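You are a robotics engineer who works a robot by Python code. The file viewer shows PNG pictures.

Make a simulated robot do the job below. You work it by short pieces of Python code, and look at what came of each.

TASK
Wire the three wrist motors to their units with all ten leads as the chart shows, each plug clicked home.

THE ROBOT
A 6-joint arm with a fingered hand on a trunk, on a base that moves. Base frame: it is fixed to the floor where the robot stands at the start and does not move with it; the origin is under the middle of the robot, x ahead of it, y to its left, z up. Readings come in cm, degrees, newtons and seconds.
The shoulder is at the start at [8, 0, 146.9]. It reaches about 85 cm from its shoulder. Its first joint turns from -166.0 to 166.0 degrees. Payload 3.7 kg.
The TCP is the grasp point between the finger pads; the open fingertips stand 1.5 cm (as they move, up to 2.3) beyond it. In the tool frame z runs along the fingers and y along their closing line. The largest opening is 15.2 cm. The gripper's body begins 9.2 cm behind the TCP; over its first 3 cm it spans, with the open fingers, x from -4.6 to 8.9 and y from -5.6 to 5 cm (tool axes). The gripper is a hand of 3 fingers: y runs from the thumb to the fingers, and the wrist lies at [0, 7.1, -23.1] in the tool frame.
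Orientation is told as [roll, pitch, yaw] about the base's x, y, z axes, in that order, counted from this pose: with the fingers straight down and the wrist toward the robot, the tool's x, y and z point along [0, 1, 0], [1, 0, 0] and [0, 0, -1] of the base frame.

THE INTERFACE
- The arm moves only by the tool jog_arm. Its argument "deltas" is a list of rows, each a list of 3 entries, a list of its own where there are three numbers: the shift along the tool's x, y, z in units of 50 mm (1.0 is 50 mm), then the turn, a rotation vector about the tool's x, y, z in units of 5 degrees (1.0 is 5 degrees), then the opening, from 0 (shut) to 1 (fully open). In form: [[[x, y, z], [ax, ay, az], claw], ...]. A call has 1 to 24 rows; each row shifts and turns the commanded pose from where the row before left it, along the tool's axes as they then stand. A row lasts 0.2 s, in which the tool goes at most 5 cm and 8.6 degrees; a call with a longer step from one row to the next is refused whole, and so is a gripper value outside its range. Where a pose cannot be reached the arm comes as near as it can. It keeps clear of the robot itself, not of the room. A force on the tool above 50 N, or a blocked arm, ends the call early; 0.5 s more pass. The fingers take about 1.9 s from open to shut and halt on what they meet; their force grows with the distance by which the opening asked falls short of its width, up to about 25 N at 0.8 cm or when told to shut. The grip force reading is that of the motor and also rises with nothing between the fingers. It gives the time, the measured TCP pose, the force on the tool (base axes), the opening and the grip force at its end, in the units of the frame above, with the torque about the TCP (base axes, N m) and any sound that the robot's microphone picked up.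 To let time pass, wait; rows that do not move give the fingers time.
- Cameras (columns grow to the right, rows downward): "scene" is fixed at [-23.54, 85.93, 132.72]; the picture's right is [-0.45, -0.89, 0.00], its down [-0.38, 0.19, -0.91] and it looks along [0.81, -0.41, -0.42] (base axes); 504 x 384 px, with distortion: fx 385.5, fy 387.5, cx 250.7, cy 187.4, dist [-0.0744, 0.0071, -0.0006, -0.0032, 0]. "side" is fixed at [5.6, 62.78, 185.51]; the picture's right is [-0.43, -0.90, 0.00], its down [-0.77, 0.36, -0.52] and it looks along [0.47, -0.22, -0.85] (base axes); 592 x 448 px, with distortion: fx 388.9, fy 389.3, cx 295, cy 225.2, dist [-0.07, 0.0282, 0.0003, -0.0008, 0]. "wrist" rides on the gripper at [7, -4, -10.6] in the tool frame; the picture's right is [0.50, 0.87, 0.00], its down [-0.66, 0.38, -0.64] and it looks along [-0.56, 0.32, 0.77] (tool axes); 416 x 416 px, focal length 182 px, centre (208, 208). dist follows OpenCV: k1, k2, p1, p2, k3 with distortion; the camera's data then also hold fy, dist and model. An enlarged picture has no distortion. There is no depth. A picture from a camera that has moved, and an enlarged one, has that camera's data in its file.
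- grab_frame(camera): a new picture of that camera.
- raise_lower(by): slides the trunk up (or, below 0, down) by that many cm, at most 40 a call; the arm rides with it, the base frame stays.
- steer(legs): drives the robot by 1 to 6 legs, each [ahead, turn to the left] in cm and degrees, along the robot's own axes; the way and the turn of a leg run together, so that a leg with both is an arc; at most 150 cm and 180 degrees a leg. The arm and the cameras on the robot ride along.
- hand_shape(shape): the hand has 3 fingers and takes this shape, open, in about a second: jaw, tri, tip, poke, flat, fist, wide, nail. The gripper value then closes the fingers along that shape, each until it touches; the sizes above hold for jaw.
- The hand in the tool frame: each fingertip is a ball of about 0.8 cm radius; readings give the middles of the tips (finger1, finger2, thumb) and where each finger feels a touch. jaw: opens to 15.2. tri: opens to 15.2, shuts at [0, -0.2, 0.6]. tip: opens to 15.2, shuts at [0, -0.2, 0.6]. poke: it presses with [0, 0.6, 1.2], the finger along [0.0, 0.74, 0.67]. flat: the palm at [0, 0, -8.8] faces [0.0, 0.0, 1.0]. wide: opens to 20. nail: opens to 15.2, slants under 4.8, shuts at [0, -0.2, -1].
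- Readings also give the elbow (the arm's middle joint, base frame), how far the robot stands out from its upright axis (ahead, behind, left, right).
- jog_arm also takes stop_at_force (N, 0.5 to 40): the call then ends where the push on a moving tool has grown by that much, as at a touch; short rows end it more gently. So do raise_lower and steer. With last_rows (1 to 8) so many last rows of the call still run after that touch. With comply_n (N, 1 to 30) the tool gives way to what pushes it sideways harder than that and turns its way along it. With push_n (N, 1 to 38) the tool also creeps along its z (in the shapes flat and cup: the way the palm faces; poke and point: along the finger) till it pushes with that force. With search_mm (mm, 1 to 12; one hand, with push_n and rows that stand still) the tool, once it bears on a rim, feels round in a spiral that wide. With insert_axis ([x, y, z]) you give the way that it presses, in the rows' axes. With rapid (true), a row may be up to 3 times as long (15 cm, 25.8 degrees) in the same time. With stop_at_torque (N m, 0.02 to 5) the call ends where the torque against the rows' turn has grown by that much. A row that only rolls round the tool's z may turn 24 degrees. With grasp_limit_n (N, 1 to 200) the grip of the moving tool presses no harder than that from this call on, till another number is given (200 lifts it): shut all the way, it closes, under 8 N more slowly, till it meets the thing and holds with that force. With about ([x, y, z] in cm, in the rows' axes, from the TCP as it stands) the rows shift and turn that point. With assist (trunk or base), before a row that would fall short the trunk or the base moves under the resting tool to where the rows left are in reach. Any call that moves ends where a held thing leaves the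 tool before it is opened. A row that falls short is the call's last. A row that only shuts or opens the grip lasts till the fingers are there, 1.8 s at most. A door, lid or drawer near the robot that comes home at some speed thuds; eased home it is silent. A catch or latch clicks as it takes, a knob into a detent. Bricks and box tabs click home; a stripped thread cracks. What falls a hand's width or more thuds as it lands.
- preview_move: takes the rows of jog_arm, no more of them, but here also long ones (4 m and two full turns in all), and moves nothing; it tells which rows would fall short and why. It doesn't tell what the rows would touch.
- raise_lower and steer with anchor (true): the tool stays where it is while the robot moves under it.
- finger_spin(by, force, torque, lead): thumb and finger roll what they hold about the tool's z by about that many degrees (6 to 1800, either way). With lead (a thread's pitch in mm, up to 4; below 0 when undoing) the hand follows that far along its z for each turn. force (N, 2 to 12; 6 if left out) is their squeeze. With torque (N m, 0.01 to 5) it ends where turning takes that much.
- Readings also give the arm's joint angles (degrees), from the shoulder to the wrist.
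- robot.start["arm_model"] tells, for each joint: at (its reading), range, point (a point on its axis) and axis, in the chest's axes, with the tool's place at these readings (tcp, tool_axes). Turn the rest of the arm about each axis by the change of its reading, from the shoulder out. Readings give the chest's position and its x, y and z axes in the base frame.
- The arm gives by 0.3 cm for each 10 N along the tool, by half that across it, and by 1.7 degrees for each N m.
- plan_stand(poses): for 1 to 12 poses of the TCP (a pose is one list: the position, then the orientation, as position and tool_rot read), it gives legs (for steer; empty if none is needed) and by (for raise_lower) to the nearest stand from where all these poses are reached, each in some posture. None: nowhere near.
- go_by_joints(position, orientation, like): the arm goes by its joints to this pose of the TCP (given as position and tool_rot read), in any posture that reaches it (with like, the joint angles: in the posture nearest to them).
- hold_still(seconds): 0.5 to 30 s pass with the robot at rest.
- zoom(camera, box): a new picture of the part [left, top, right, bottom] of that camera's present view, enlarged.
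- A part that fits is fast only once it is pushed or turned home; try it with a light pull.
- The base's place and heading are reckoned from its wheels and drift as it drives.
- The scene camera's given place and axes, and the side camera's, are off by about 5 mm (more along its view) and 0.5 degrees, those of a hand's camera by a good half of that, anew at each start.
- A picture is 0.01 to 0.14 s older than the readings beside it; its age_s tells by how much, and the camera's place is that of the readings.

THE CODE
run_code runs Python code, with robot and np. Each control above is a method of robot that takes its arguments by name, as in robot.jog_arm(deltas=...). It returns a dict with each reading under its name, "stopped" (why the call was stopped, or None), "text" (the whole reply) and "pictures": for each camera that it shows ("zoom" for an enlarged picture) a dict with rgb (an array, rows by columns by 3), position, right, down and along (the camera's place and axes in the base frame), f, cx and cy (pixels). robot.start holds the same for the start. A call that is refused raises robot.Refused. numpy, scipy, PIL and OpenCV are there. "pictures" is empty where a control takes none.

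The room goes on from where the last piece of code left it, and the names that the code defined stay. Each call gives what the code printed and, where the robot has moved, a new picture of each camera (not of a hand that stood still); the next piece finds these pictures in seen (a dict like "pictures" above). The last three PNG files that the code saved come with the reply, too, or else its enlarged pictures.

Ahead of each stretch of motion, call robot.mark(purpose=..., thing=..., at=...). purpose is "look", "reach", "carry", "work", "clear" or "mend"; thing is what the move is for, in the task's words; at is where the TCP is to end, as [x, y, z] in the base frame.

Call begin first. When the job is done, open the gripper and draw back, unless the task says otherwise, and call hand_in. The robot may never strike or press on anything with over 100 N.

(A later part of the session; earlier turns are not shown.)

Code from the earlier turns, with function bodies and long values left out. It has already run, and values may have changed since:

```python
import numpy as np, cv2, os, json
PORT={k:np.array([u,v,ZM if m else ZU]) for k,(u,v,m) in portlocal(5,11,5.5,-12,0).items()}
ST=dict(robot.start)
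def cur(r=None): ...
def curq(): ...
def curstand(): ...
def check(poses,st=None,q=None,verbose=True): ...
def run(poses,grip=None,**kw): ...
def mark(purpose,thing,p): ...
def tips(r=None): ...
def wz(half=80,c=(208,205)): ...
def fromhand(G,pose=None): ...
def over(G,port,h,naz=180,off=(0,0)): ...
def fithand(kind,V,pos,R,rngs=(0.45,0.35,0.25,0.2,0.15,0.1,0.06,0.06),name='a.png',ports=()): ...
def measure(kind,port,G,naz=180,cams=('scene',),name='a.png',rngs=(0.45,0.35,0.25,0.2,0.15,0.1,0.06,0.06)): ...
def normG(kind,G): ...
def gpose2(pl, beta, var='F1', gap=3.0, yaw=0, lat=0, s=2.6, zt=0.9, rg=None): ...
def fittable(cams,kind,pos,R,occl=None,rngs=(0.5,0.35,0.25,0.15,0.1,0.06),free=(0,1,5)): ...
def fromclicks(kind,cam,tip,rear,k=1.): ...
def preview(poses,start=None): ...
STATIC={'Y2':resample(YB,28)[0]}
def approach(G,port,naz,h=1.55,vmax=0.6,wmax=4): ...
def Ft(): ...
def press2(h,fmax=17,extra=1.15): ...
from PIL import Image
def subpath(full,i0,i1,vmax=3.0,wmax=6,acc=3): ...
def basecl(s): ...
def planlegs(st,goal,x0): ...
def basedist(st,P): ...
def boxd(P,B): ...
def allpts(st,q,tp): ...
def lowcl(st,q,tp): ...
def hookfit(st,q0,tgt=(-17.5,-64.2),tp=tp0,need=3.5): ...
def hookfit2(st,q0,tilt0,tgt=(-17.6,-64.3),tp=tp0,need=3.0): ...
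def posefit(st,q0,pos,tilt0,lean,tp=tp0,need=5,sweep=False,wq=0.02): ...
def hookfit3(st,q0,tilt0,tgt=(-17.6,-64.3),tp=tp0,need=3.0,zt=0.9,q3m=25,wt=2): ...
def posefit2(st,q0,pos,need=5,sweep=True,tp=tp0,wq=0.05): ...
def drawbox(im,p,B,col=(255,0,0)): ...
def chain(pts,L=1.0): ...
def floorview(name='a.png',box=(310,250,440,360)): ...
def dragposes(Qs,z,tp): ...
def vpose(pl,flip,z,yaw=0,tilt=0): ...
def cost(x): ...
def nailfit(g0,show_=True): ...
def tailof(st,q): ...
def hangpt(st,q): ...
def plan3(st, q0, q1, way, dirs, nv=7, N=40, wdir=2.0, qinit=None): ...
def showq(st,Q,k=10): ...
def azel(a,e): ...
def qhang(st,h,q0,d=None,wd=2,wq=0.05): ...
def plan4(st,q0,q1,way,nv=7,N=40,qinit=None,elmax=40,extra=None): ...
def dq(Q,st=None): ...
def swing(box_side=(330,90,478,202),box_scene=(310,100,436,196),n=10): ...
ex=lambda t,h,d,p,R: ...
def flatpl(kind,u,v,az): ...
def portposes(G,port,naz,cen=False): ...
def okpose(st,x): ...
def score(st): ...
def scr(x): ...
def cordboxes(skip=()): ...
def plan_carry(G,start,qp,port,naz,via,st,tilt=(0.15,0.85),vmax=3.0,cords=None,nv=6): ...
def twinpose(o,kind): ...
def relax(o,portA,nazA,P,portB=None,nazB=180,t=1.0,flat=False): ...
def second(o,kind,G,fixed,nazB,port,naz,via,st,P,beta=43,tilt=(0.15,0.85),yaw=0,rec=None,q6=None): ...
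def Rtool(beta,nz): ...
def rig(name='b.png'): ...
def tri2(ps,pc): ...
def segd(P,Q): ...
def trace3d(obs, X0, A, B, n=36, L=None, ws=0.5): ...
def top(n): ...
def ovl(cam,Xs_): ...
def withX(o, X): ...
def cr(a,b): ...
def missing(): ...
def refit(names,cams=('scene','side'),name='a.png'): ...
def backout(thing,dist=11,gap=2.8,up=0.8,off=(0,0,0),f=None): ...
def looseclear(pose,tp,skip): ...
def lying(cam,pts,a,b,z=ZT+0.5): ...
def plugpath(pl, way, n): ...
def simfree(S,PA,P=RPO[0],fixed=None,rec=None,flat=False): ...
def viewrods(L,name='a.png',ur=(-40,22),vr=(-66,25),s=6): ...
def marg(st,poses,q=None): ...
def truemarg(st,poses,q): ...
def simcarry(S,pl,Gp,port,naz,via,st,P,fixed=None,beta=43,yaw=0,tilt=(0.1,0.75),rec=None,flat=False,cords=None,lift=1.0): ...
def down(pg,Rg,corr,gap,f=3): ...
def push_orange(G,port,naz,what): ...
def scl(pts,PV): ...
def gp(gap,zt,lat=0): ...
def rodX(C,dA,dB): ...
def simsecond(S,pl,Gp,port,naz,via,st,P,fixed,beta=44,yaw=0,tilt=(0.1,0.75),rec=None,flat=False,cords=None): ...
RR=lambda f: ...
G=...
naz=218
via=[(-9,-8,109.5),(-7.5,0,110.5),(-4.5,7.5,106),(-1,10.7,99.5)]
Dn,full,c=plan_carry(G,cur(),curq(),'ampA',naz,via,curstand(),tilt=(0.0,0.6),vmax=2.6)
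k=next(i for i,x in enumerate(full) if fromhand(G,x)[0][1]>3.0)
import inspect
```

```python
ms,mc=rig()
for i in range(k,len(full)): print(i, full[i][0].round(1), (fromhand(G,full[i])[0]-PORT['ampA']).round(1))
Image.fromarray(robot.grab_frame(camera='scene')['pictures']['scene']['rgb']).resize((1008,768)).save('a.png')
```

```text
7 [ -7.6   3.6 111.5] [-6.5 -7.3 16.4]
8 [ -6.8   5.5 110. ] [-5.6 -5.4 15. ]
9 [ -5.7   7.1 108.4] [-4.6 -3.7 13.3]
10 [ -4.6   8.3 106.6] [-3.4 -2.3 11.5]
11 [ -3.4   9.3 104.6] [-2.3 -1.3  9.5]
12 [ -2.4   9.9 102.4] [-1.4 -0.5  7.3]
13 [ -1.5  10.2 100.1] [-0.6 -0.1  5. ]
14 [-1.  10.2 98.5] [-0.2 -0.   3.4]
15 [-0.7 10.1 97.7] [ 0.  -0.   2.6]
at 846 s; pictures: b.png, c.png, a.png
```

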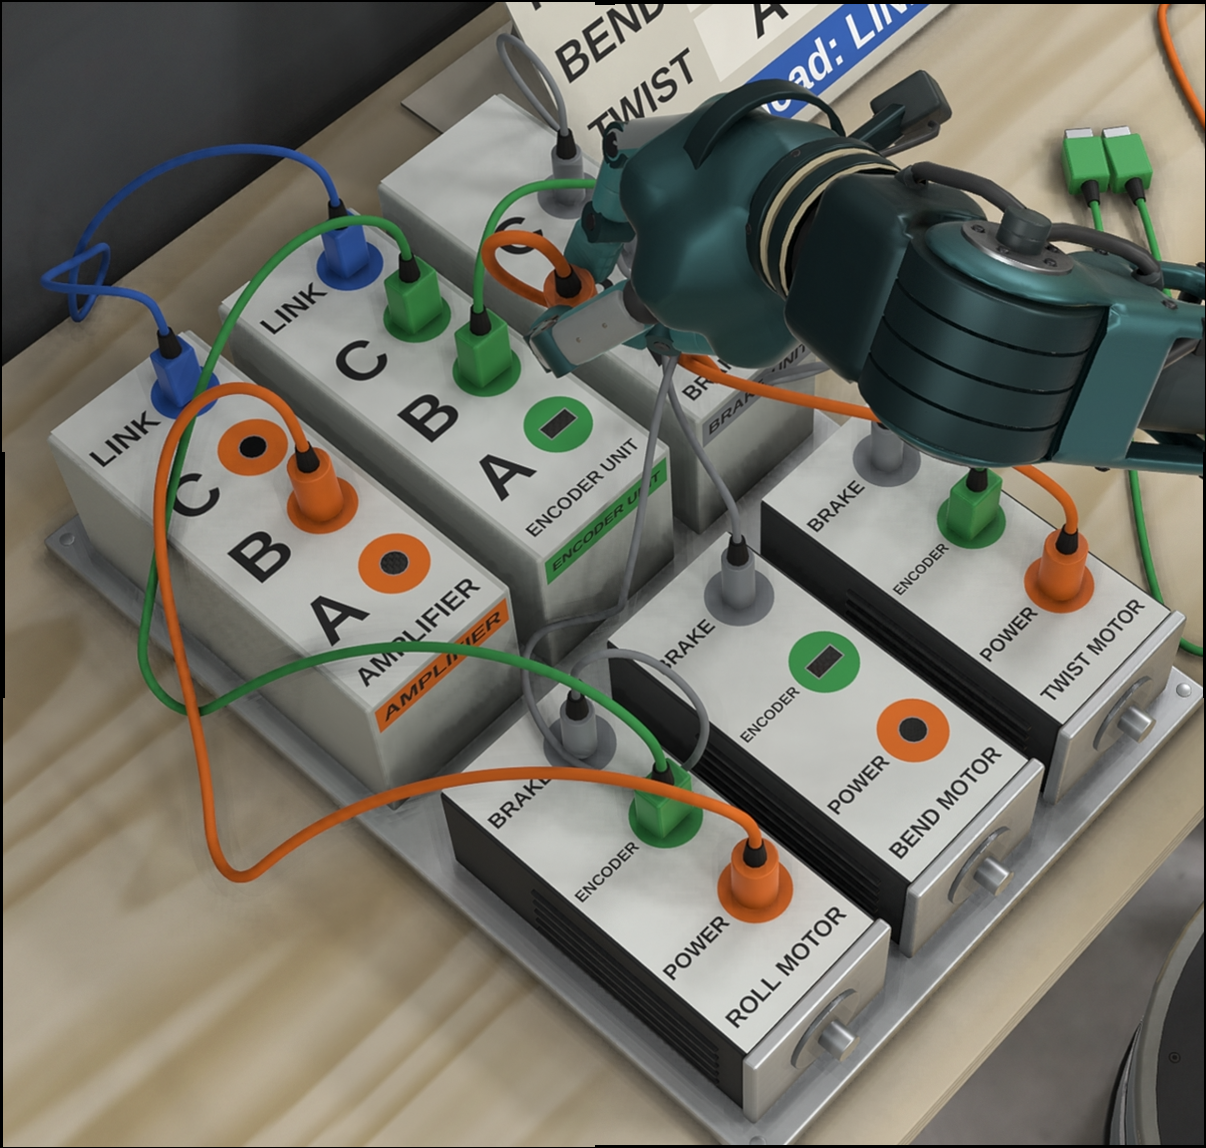

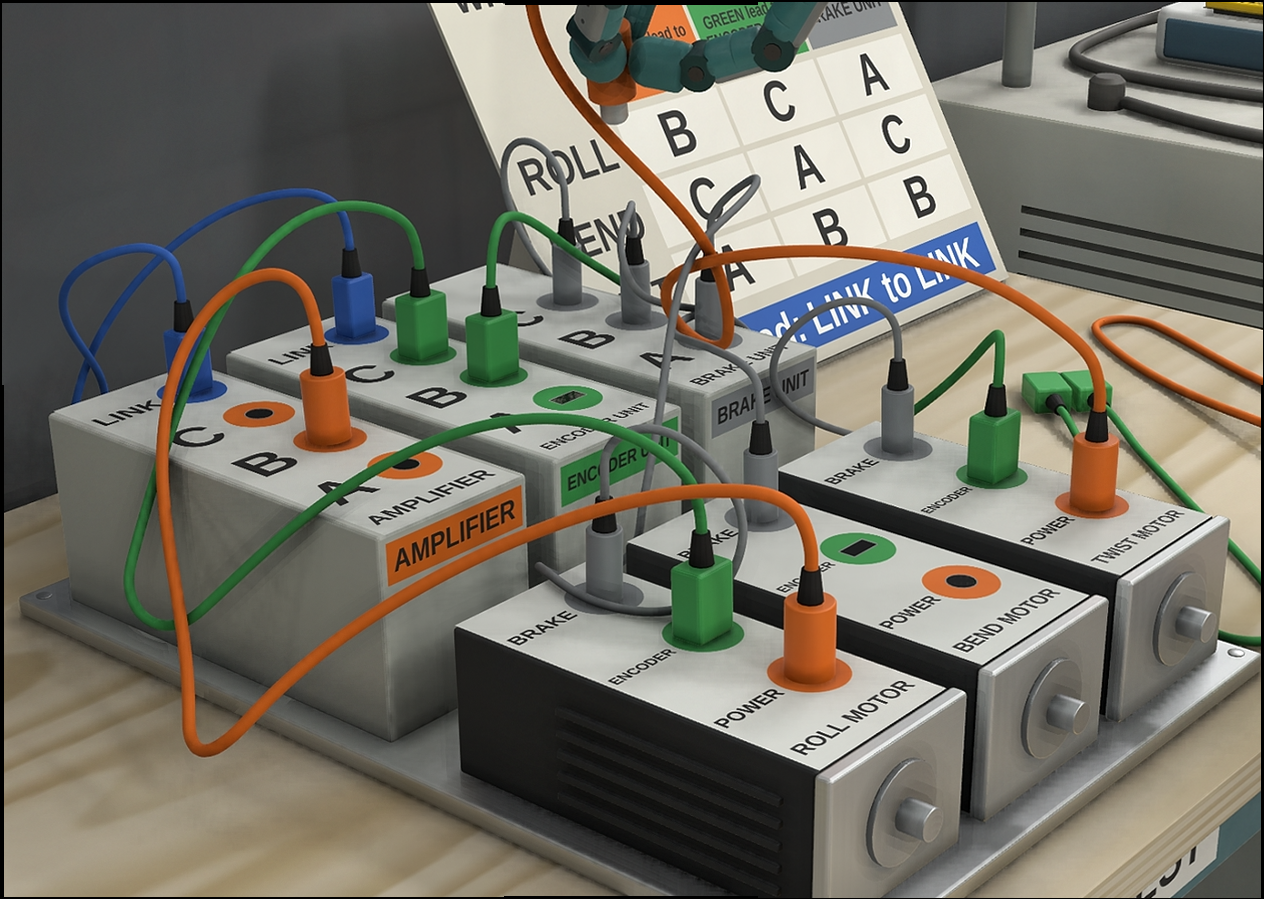

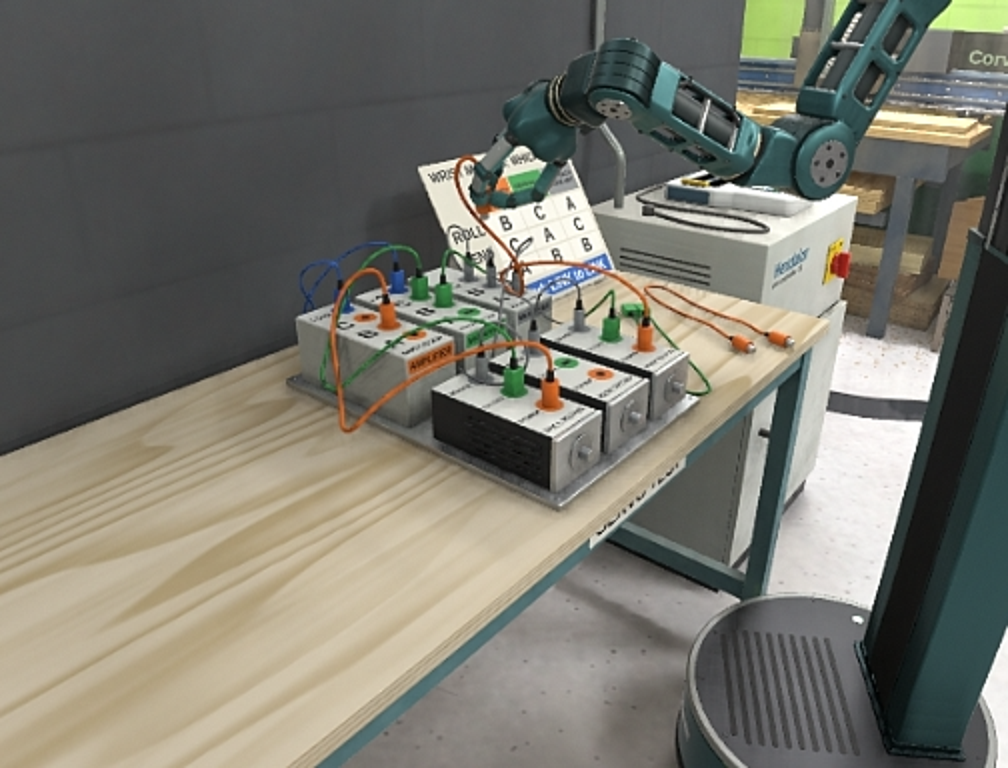

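```python
mark('carry','orange TWIST lead to amplifier A',full[-1][0])
ps=subpath(full,8,12,vmax=1.6)
r=run(ps,stop_at_force=4); k=12
ms,mc=rig()
print(tips())
```

```text
t=852.1 tcp [ -2.69   9.68 102.21] F [-0.6 -0.4 -0.7] gap 2.11 ff 14.4 q [-22  26  70 -61 -59 -80] zc 147.55 | touch: [[-0.07, -0.12, 0.69], [-1.32, 0.29, 0.58], [-0.34, -1.22, 0.56]] ; joints allow a turn about the tool's z of: [280.0, -50.0]
   left [0.32 0.25 0.21] 0.49
[[ -2.83574755   9.57634992 102.17028496]
 [ -2.80324064  11.48154997 102.19386597]
 [ -0.948686     9.12012403 102.45691477]]
at 852 s; pictures: scene, wrist, side, b.png, c.png
```

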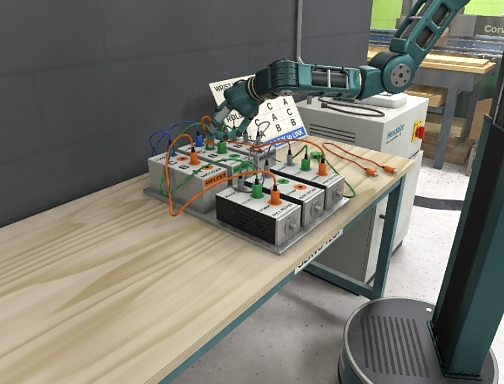

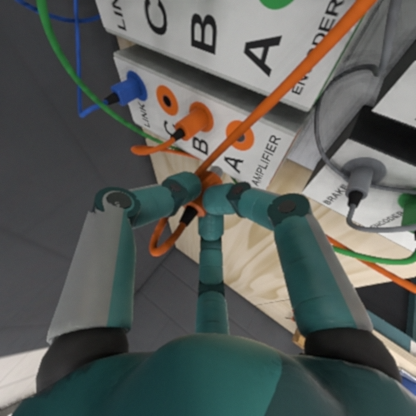

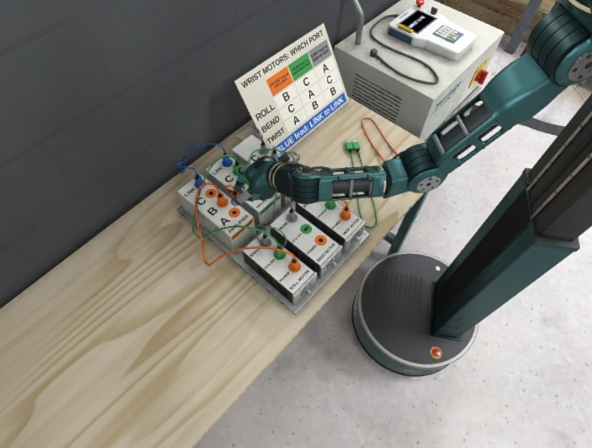

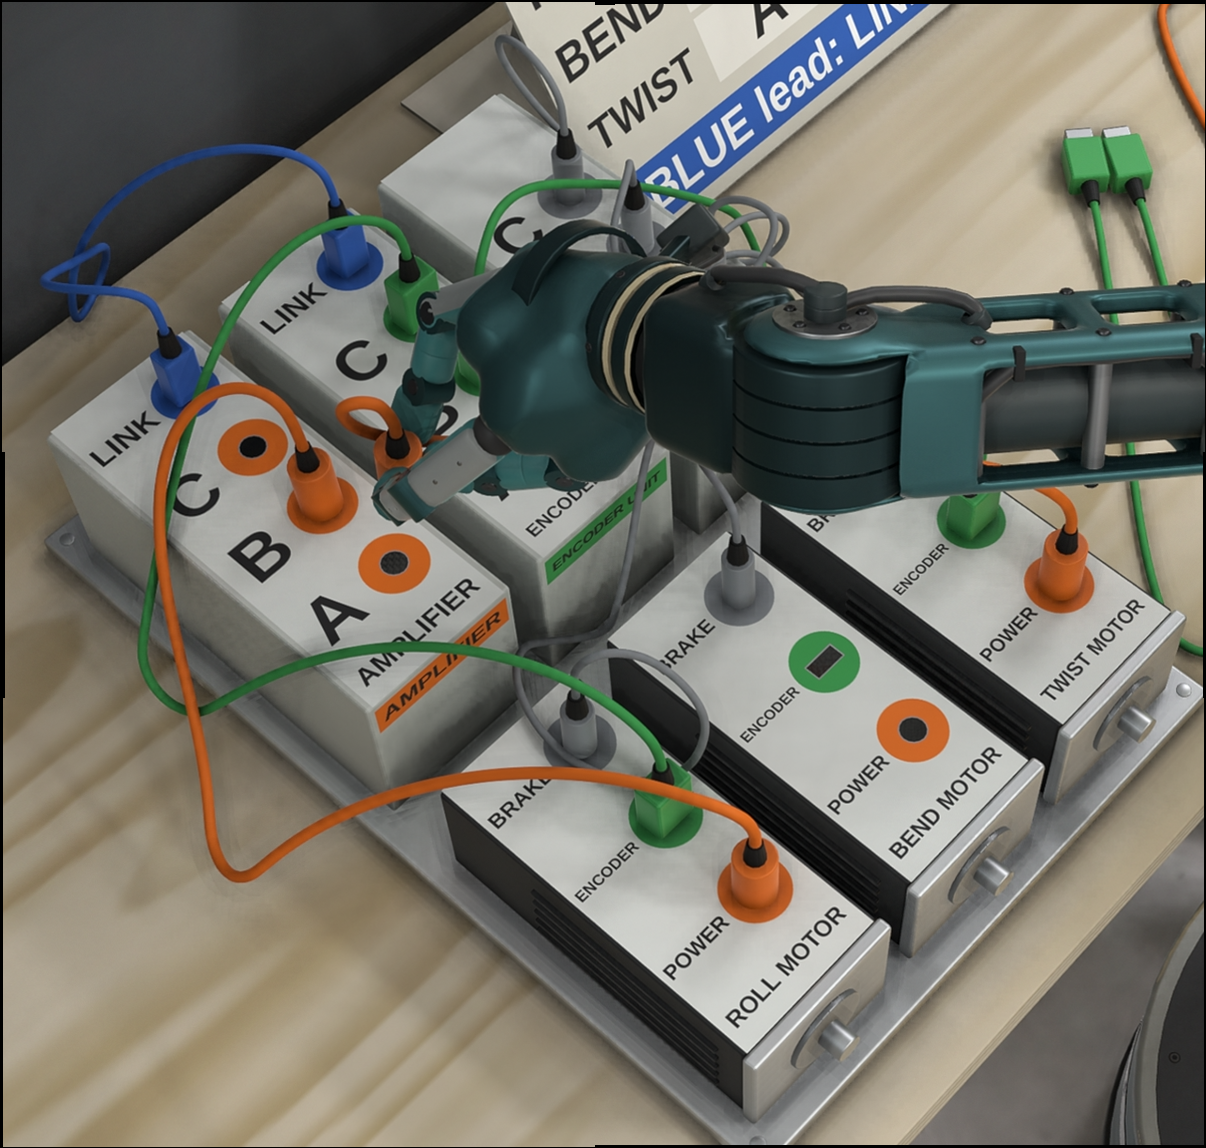

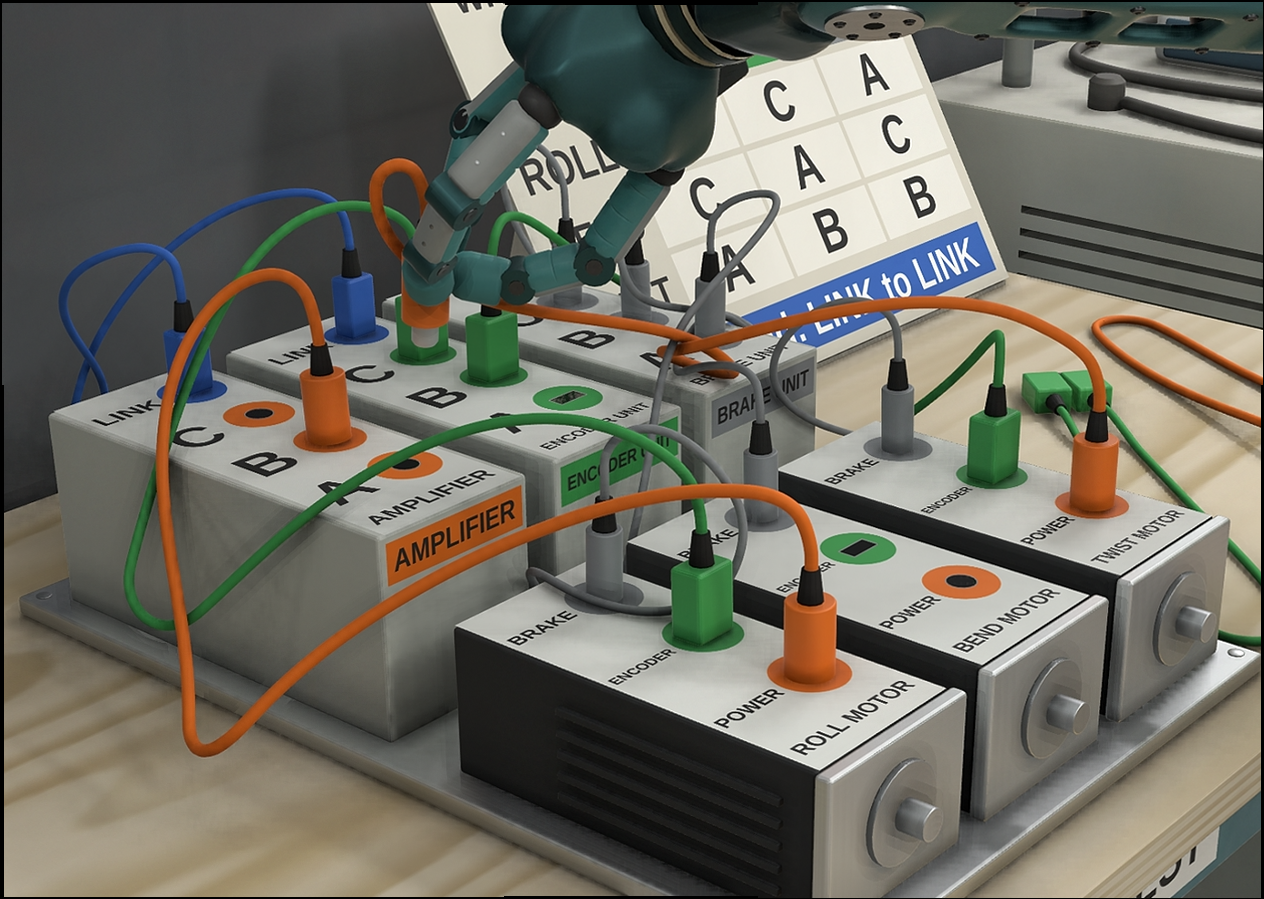

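```python
ps=subpath(full,13,15,vmax=1.4)
r=run(ps,stop_at_force=4); k=15
ms,mc=rig()
G1_,V=measure('orange','ampA',G,naz,cams=('scene','side'))
G1_=normG('orange',G1_); print(G,G1_)
```

```text
t=854.7 tcp [-0.65 10.4  97.82] F [-0.4 -0.6 -0.6] gap 2.12 ff 14.2 q [-16  28  59 -54 -45 -75] zc 147.55 | touch: [[-0.04, -0.07, 0.69], [-1.26, 0.34, 0.48], [-0.32, -1.34, 0.52]] ; joints allow a turn about the tool's z of: [290.0, -40.0]
   left [-0.07 -0.28 -0.1 ] 0.33
cam fix [ 0.13 -0.1  -0.17  0.8  -0.11 -0.06] res 0.006 n 265
  fit moved [ 0.03 -0.19  0.03] [ 2.7 -2.7  2.6] res 0.009
  true-reading [ 0.16 -0.03  0.01] plug-port [0.4  0.39 2.7 ] tilt/yaw [ 4.8 -0.6 -2.4]
(array([0.45866719, 0.23523656, 2.45579298]), array([[ 0.49689138,  0.64452146,  0.5811119 ],
       [-0.86061586,  0.45203983,  0.23452149],
       [-0.11153159, -0.61664583,  0.77930009]])) (array([ 0.3238339 , -0.02179817,  2.64271893]), array([[ 0.49954633,  0.69786537,  0.51326152],
       [-0.86521424,  0.43140608,  0.25552517],
       [-0.04310198, -0.57172784,  0.81931038]]))
at 855 s; pictures: scene, wrist, side, b.png, c.png, a.png
```

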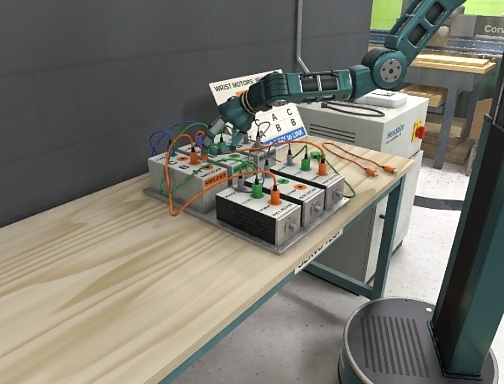

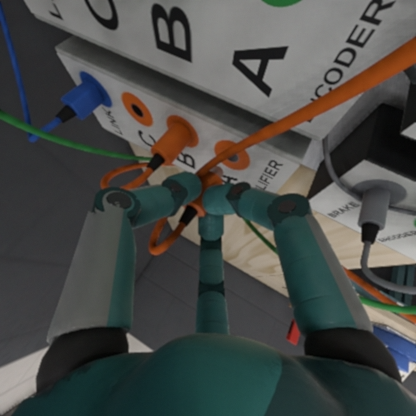

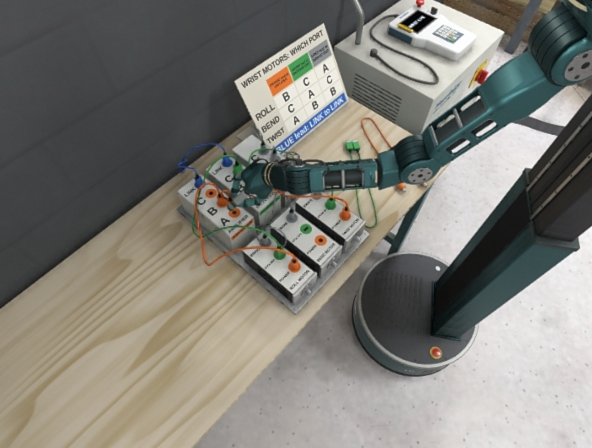

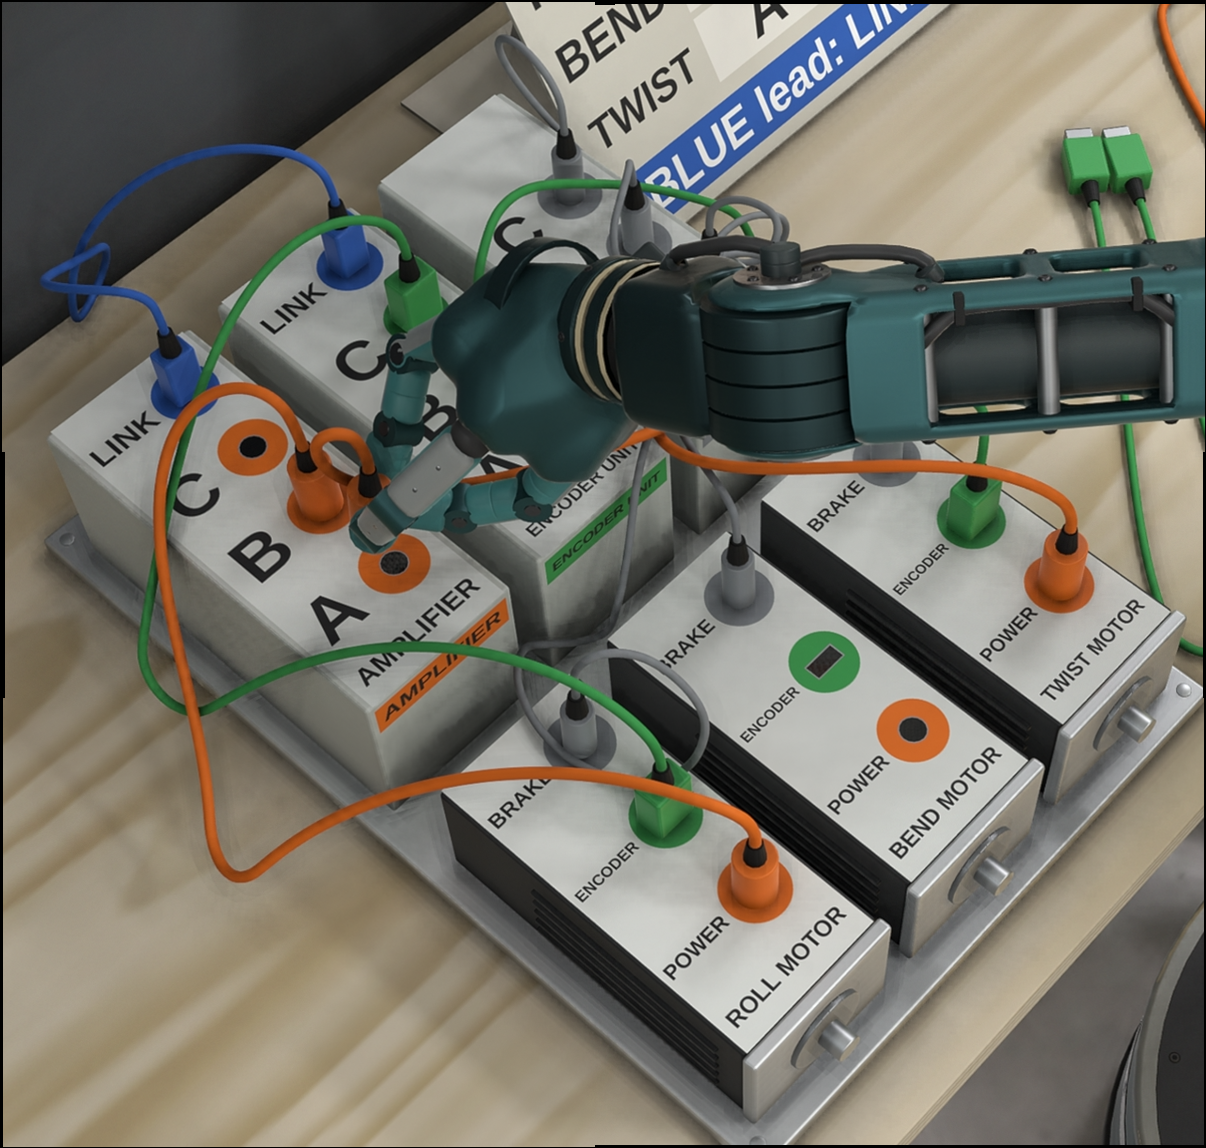

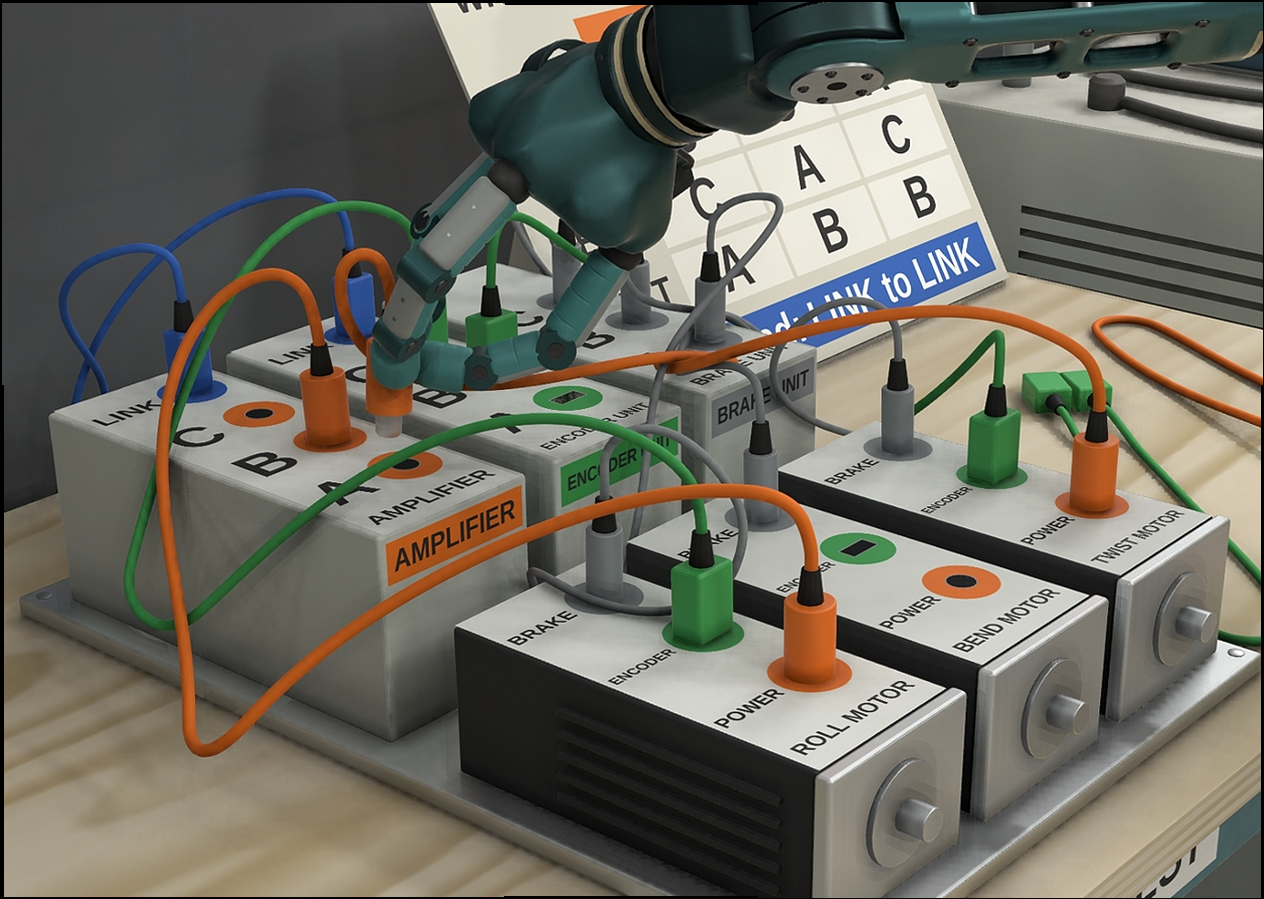

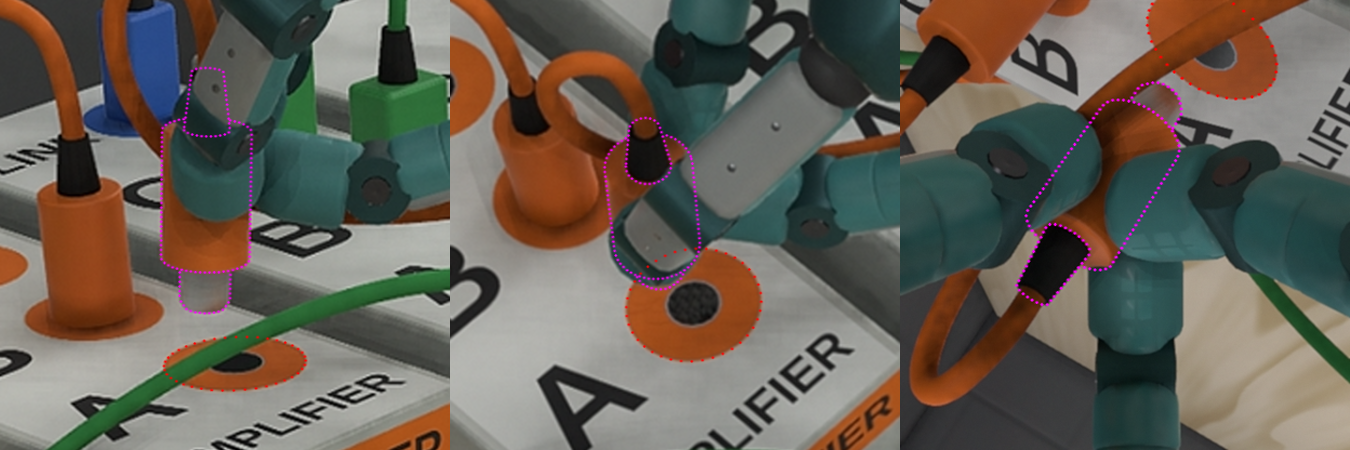

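```python
G=G1_
print(check([over(G,'ampA',h,naz) for h in (1.55,0,-0.3)])['m'])
approach(G,'ampA',naz,h=1.55)
G1_,V=measure('orange','ampA',G,naz,cams=('scene','side'))
G1_=normG('orange',G1_); print(G,G1_)
```

```text
rows 3 margins [146.  91.  44. 102.  66. 100.] hand 4.5 arm 10.6 maxdq 6 end [-18.  33.  46. -62. -46. -66.]
43.87635287953442
  rows 3 margins [146.  91.  44. 102.  66.  99.] hand 4.5 arm 10.6 maxdq 7 end [-18.  33.  46. -62. -46. -66.]
t=855.4 tcp [-0.97 10.16 96.65] F [-0.4 -0.1 -1.1] gap 2.12 ff 14.2 q [-18  31  53 -58 -49 -72] zc 147.55 | touch: [[-0.1, -0.11, 0.72], [-1.24, 0.32, 0.52], [-0.3, -1.36, 0.51]] ; joints allow a turn about the tool's z of: [90.0, -50.0]
   left [-0.09  0.1   0.11] 0.44
cam fix [ 0.08 -0.17 -0.25  0.73 -0.07 -0.1 ] res 0.007 n 274
  fit moved [-0.22 -0.01 -0.11] [-0.5  0.9 -5.4] res 0.007
  true-reading [ 0.11 -0.09 -0.1 ] plug-port [0.06 0.02 1.46] tilt/yaw [-0.   0.1  5.1]
(array([ 0.3238339 , -0.02179817,  2.64271893]), array([[ 0.49954633,  0.69786537,  0.51326152],
       [-0.86521424,  0.43140608,  0.25552517],
       [-0.04310198, -0.57172784,  0.81931038]])) (array([0.22415597, 0.02884325, 2.66470818]), array([[ 0.49937342,  0.69647925,  0.51530849],
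       [-0.86491476,  0.43541656,  0.24966954],
       [-0.0504842 , -0.57037625,  0.81983064]]))
at 855 s; pictures: scene, wrist, side, a.png
```

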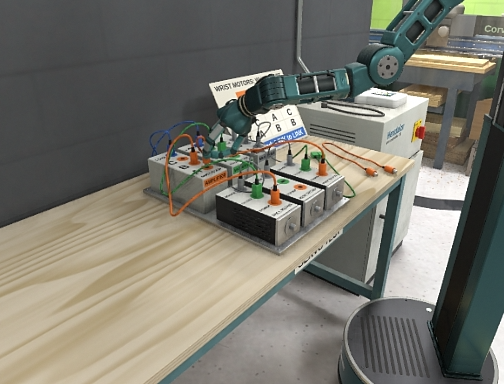

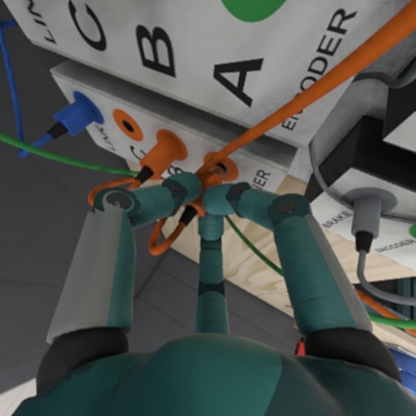

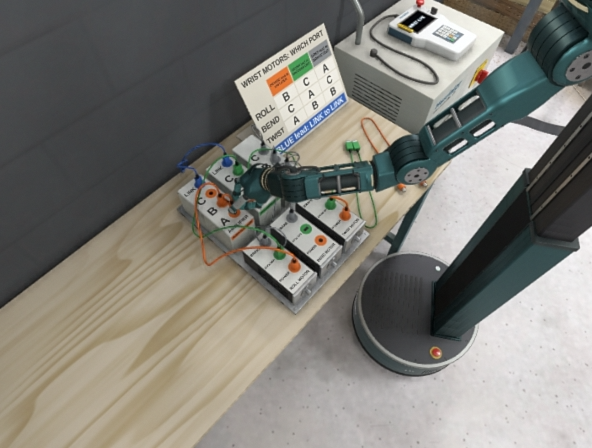

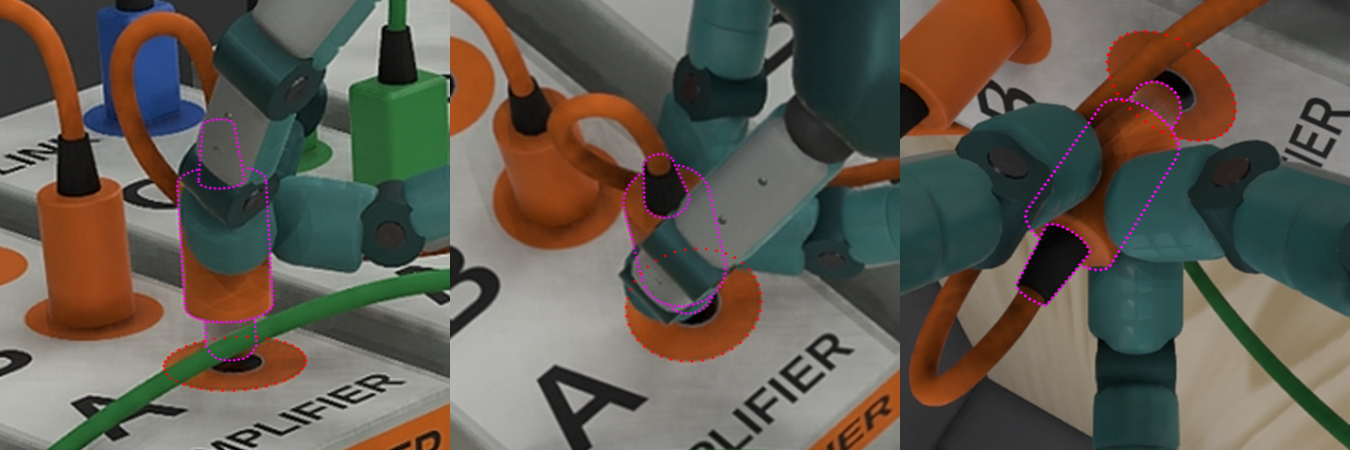

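```python
G=G1_
ok=push_orange(G,'ampA',naz,'orange TWIST plug at amplifier A')
```

```text
t=857.3 tcp [-1.1  10.06 95.74] F [0.7 0.7 0.3] gap 1.56 ff 20.4 q [-18  32  50 -60 -48 -69] zc 147.55 | touch: [-, [-1.32, 0.24, 1.25], [-0.38, -1.29, 1.21]] ; joints allow a turn about the tool's z of: [70.0, -50.0]
   left [ 0.06  0.07 -0.15] 0.61
   plug-port [-0.05 -0.09  0.55] [[-0.53, -0.29, -0.45], [-1.27, 0.75, 0.55], [0.06, -1.38, 0.49]]
t=859.6 tcp [-0.98  9.97 94.91] F [ 0.8 -2.4 18.2] gap 0.59 ff 5.4 q [-18  33  45 -64 -45 -64] zc 147.63 | touch: [[-0.23, -0.36, 0.38], [-1.35, 0.38, 1.27], [-0.06, -0.87, 0.91]] ; joints allow a turn about the tool's z of: [50.0, -50.0]
   left [-0.12  0.09 -0.87] 1.0
t=860.7 tcp [-0.98 10.14 94.78] F [ 0.8 -2.7 24.4] gap 0.62 ff 4.9 q [-17  33  43 -66 -45 -62] zc 147.6 | touch: [[-0.3, -0.21, 0.33], [-1.43, 0.3, 1.4], [-0.01, -0.96, 0.79]] ; joints allow a turn about the tool's z of: [40.0, -140.0]
   left [-0.   -0.3  -0.47] 0.63
False -0.37
cam fix [ 0.12 -0.14 -0.23  0.57 -0.05 -0.01] res 0.009 n 263
  h 0.21 tilt [ 5.5 -4.3] off [0.01 0.02] top leans [-0.08 -0.1 ] res 0.012 true-reading [ 0.13 -0.07 -0.11]
at 861 s; pictures: scene, wrist, side, a.png
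```

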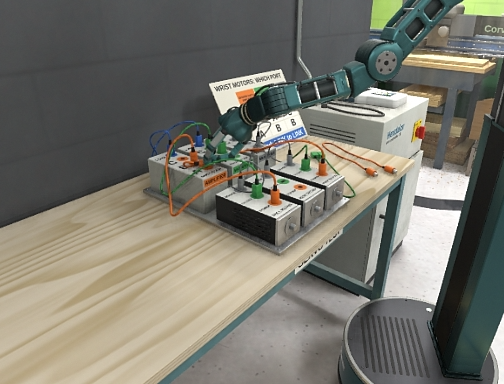

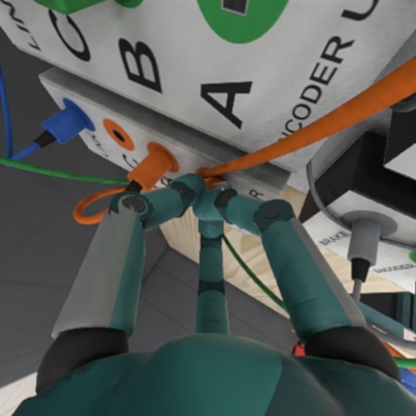

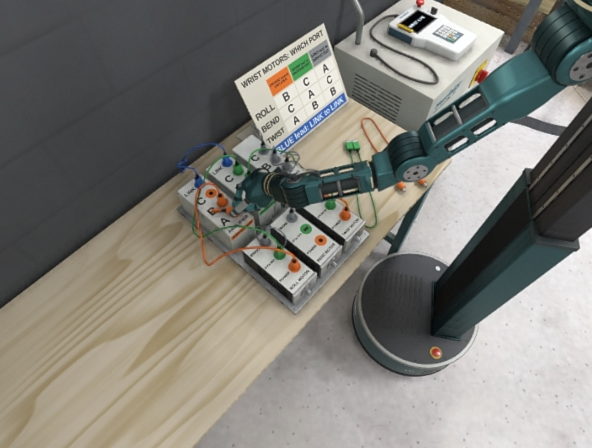

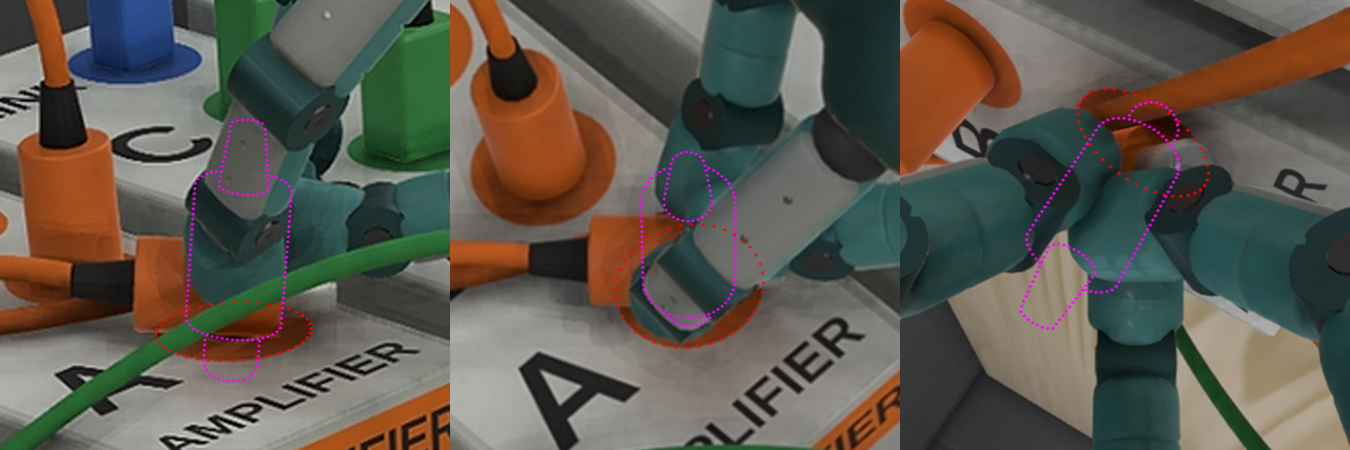

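```python
ms,mc=rig()
print(tips(), Ft(), ST['fingertips'])
w=wz(110); Image.fromarray(w['rgb']).save('a.png')
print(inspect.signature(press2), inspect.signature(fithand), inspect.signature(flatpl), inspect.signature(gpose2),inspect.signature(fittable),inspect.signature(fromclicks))
```

```text
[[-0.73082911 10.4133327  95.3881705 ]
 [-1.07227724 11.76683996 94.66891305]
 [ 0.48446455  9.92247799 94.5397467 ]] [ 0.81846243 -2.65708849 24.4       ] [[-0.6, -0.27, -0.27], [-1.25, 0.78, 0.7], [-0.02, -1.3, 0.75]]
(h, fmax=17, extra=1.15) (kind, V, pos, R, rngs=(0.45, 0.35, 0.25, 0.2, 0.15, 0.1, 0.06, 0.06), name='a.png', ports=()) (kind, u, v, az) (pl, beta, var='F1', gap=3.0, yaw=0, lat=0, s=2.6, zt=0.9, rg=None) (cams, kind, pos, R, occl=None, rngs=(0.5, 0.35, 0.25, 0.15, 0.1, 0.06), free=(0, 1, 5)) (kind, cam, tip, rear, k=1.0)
at 861 s; pictures: b.png, c.png, a.png
```

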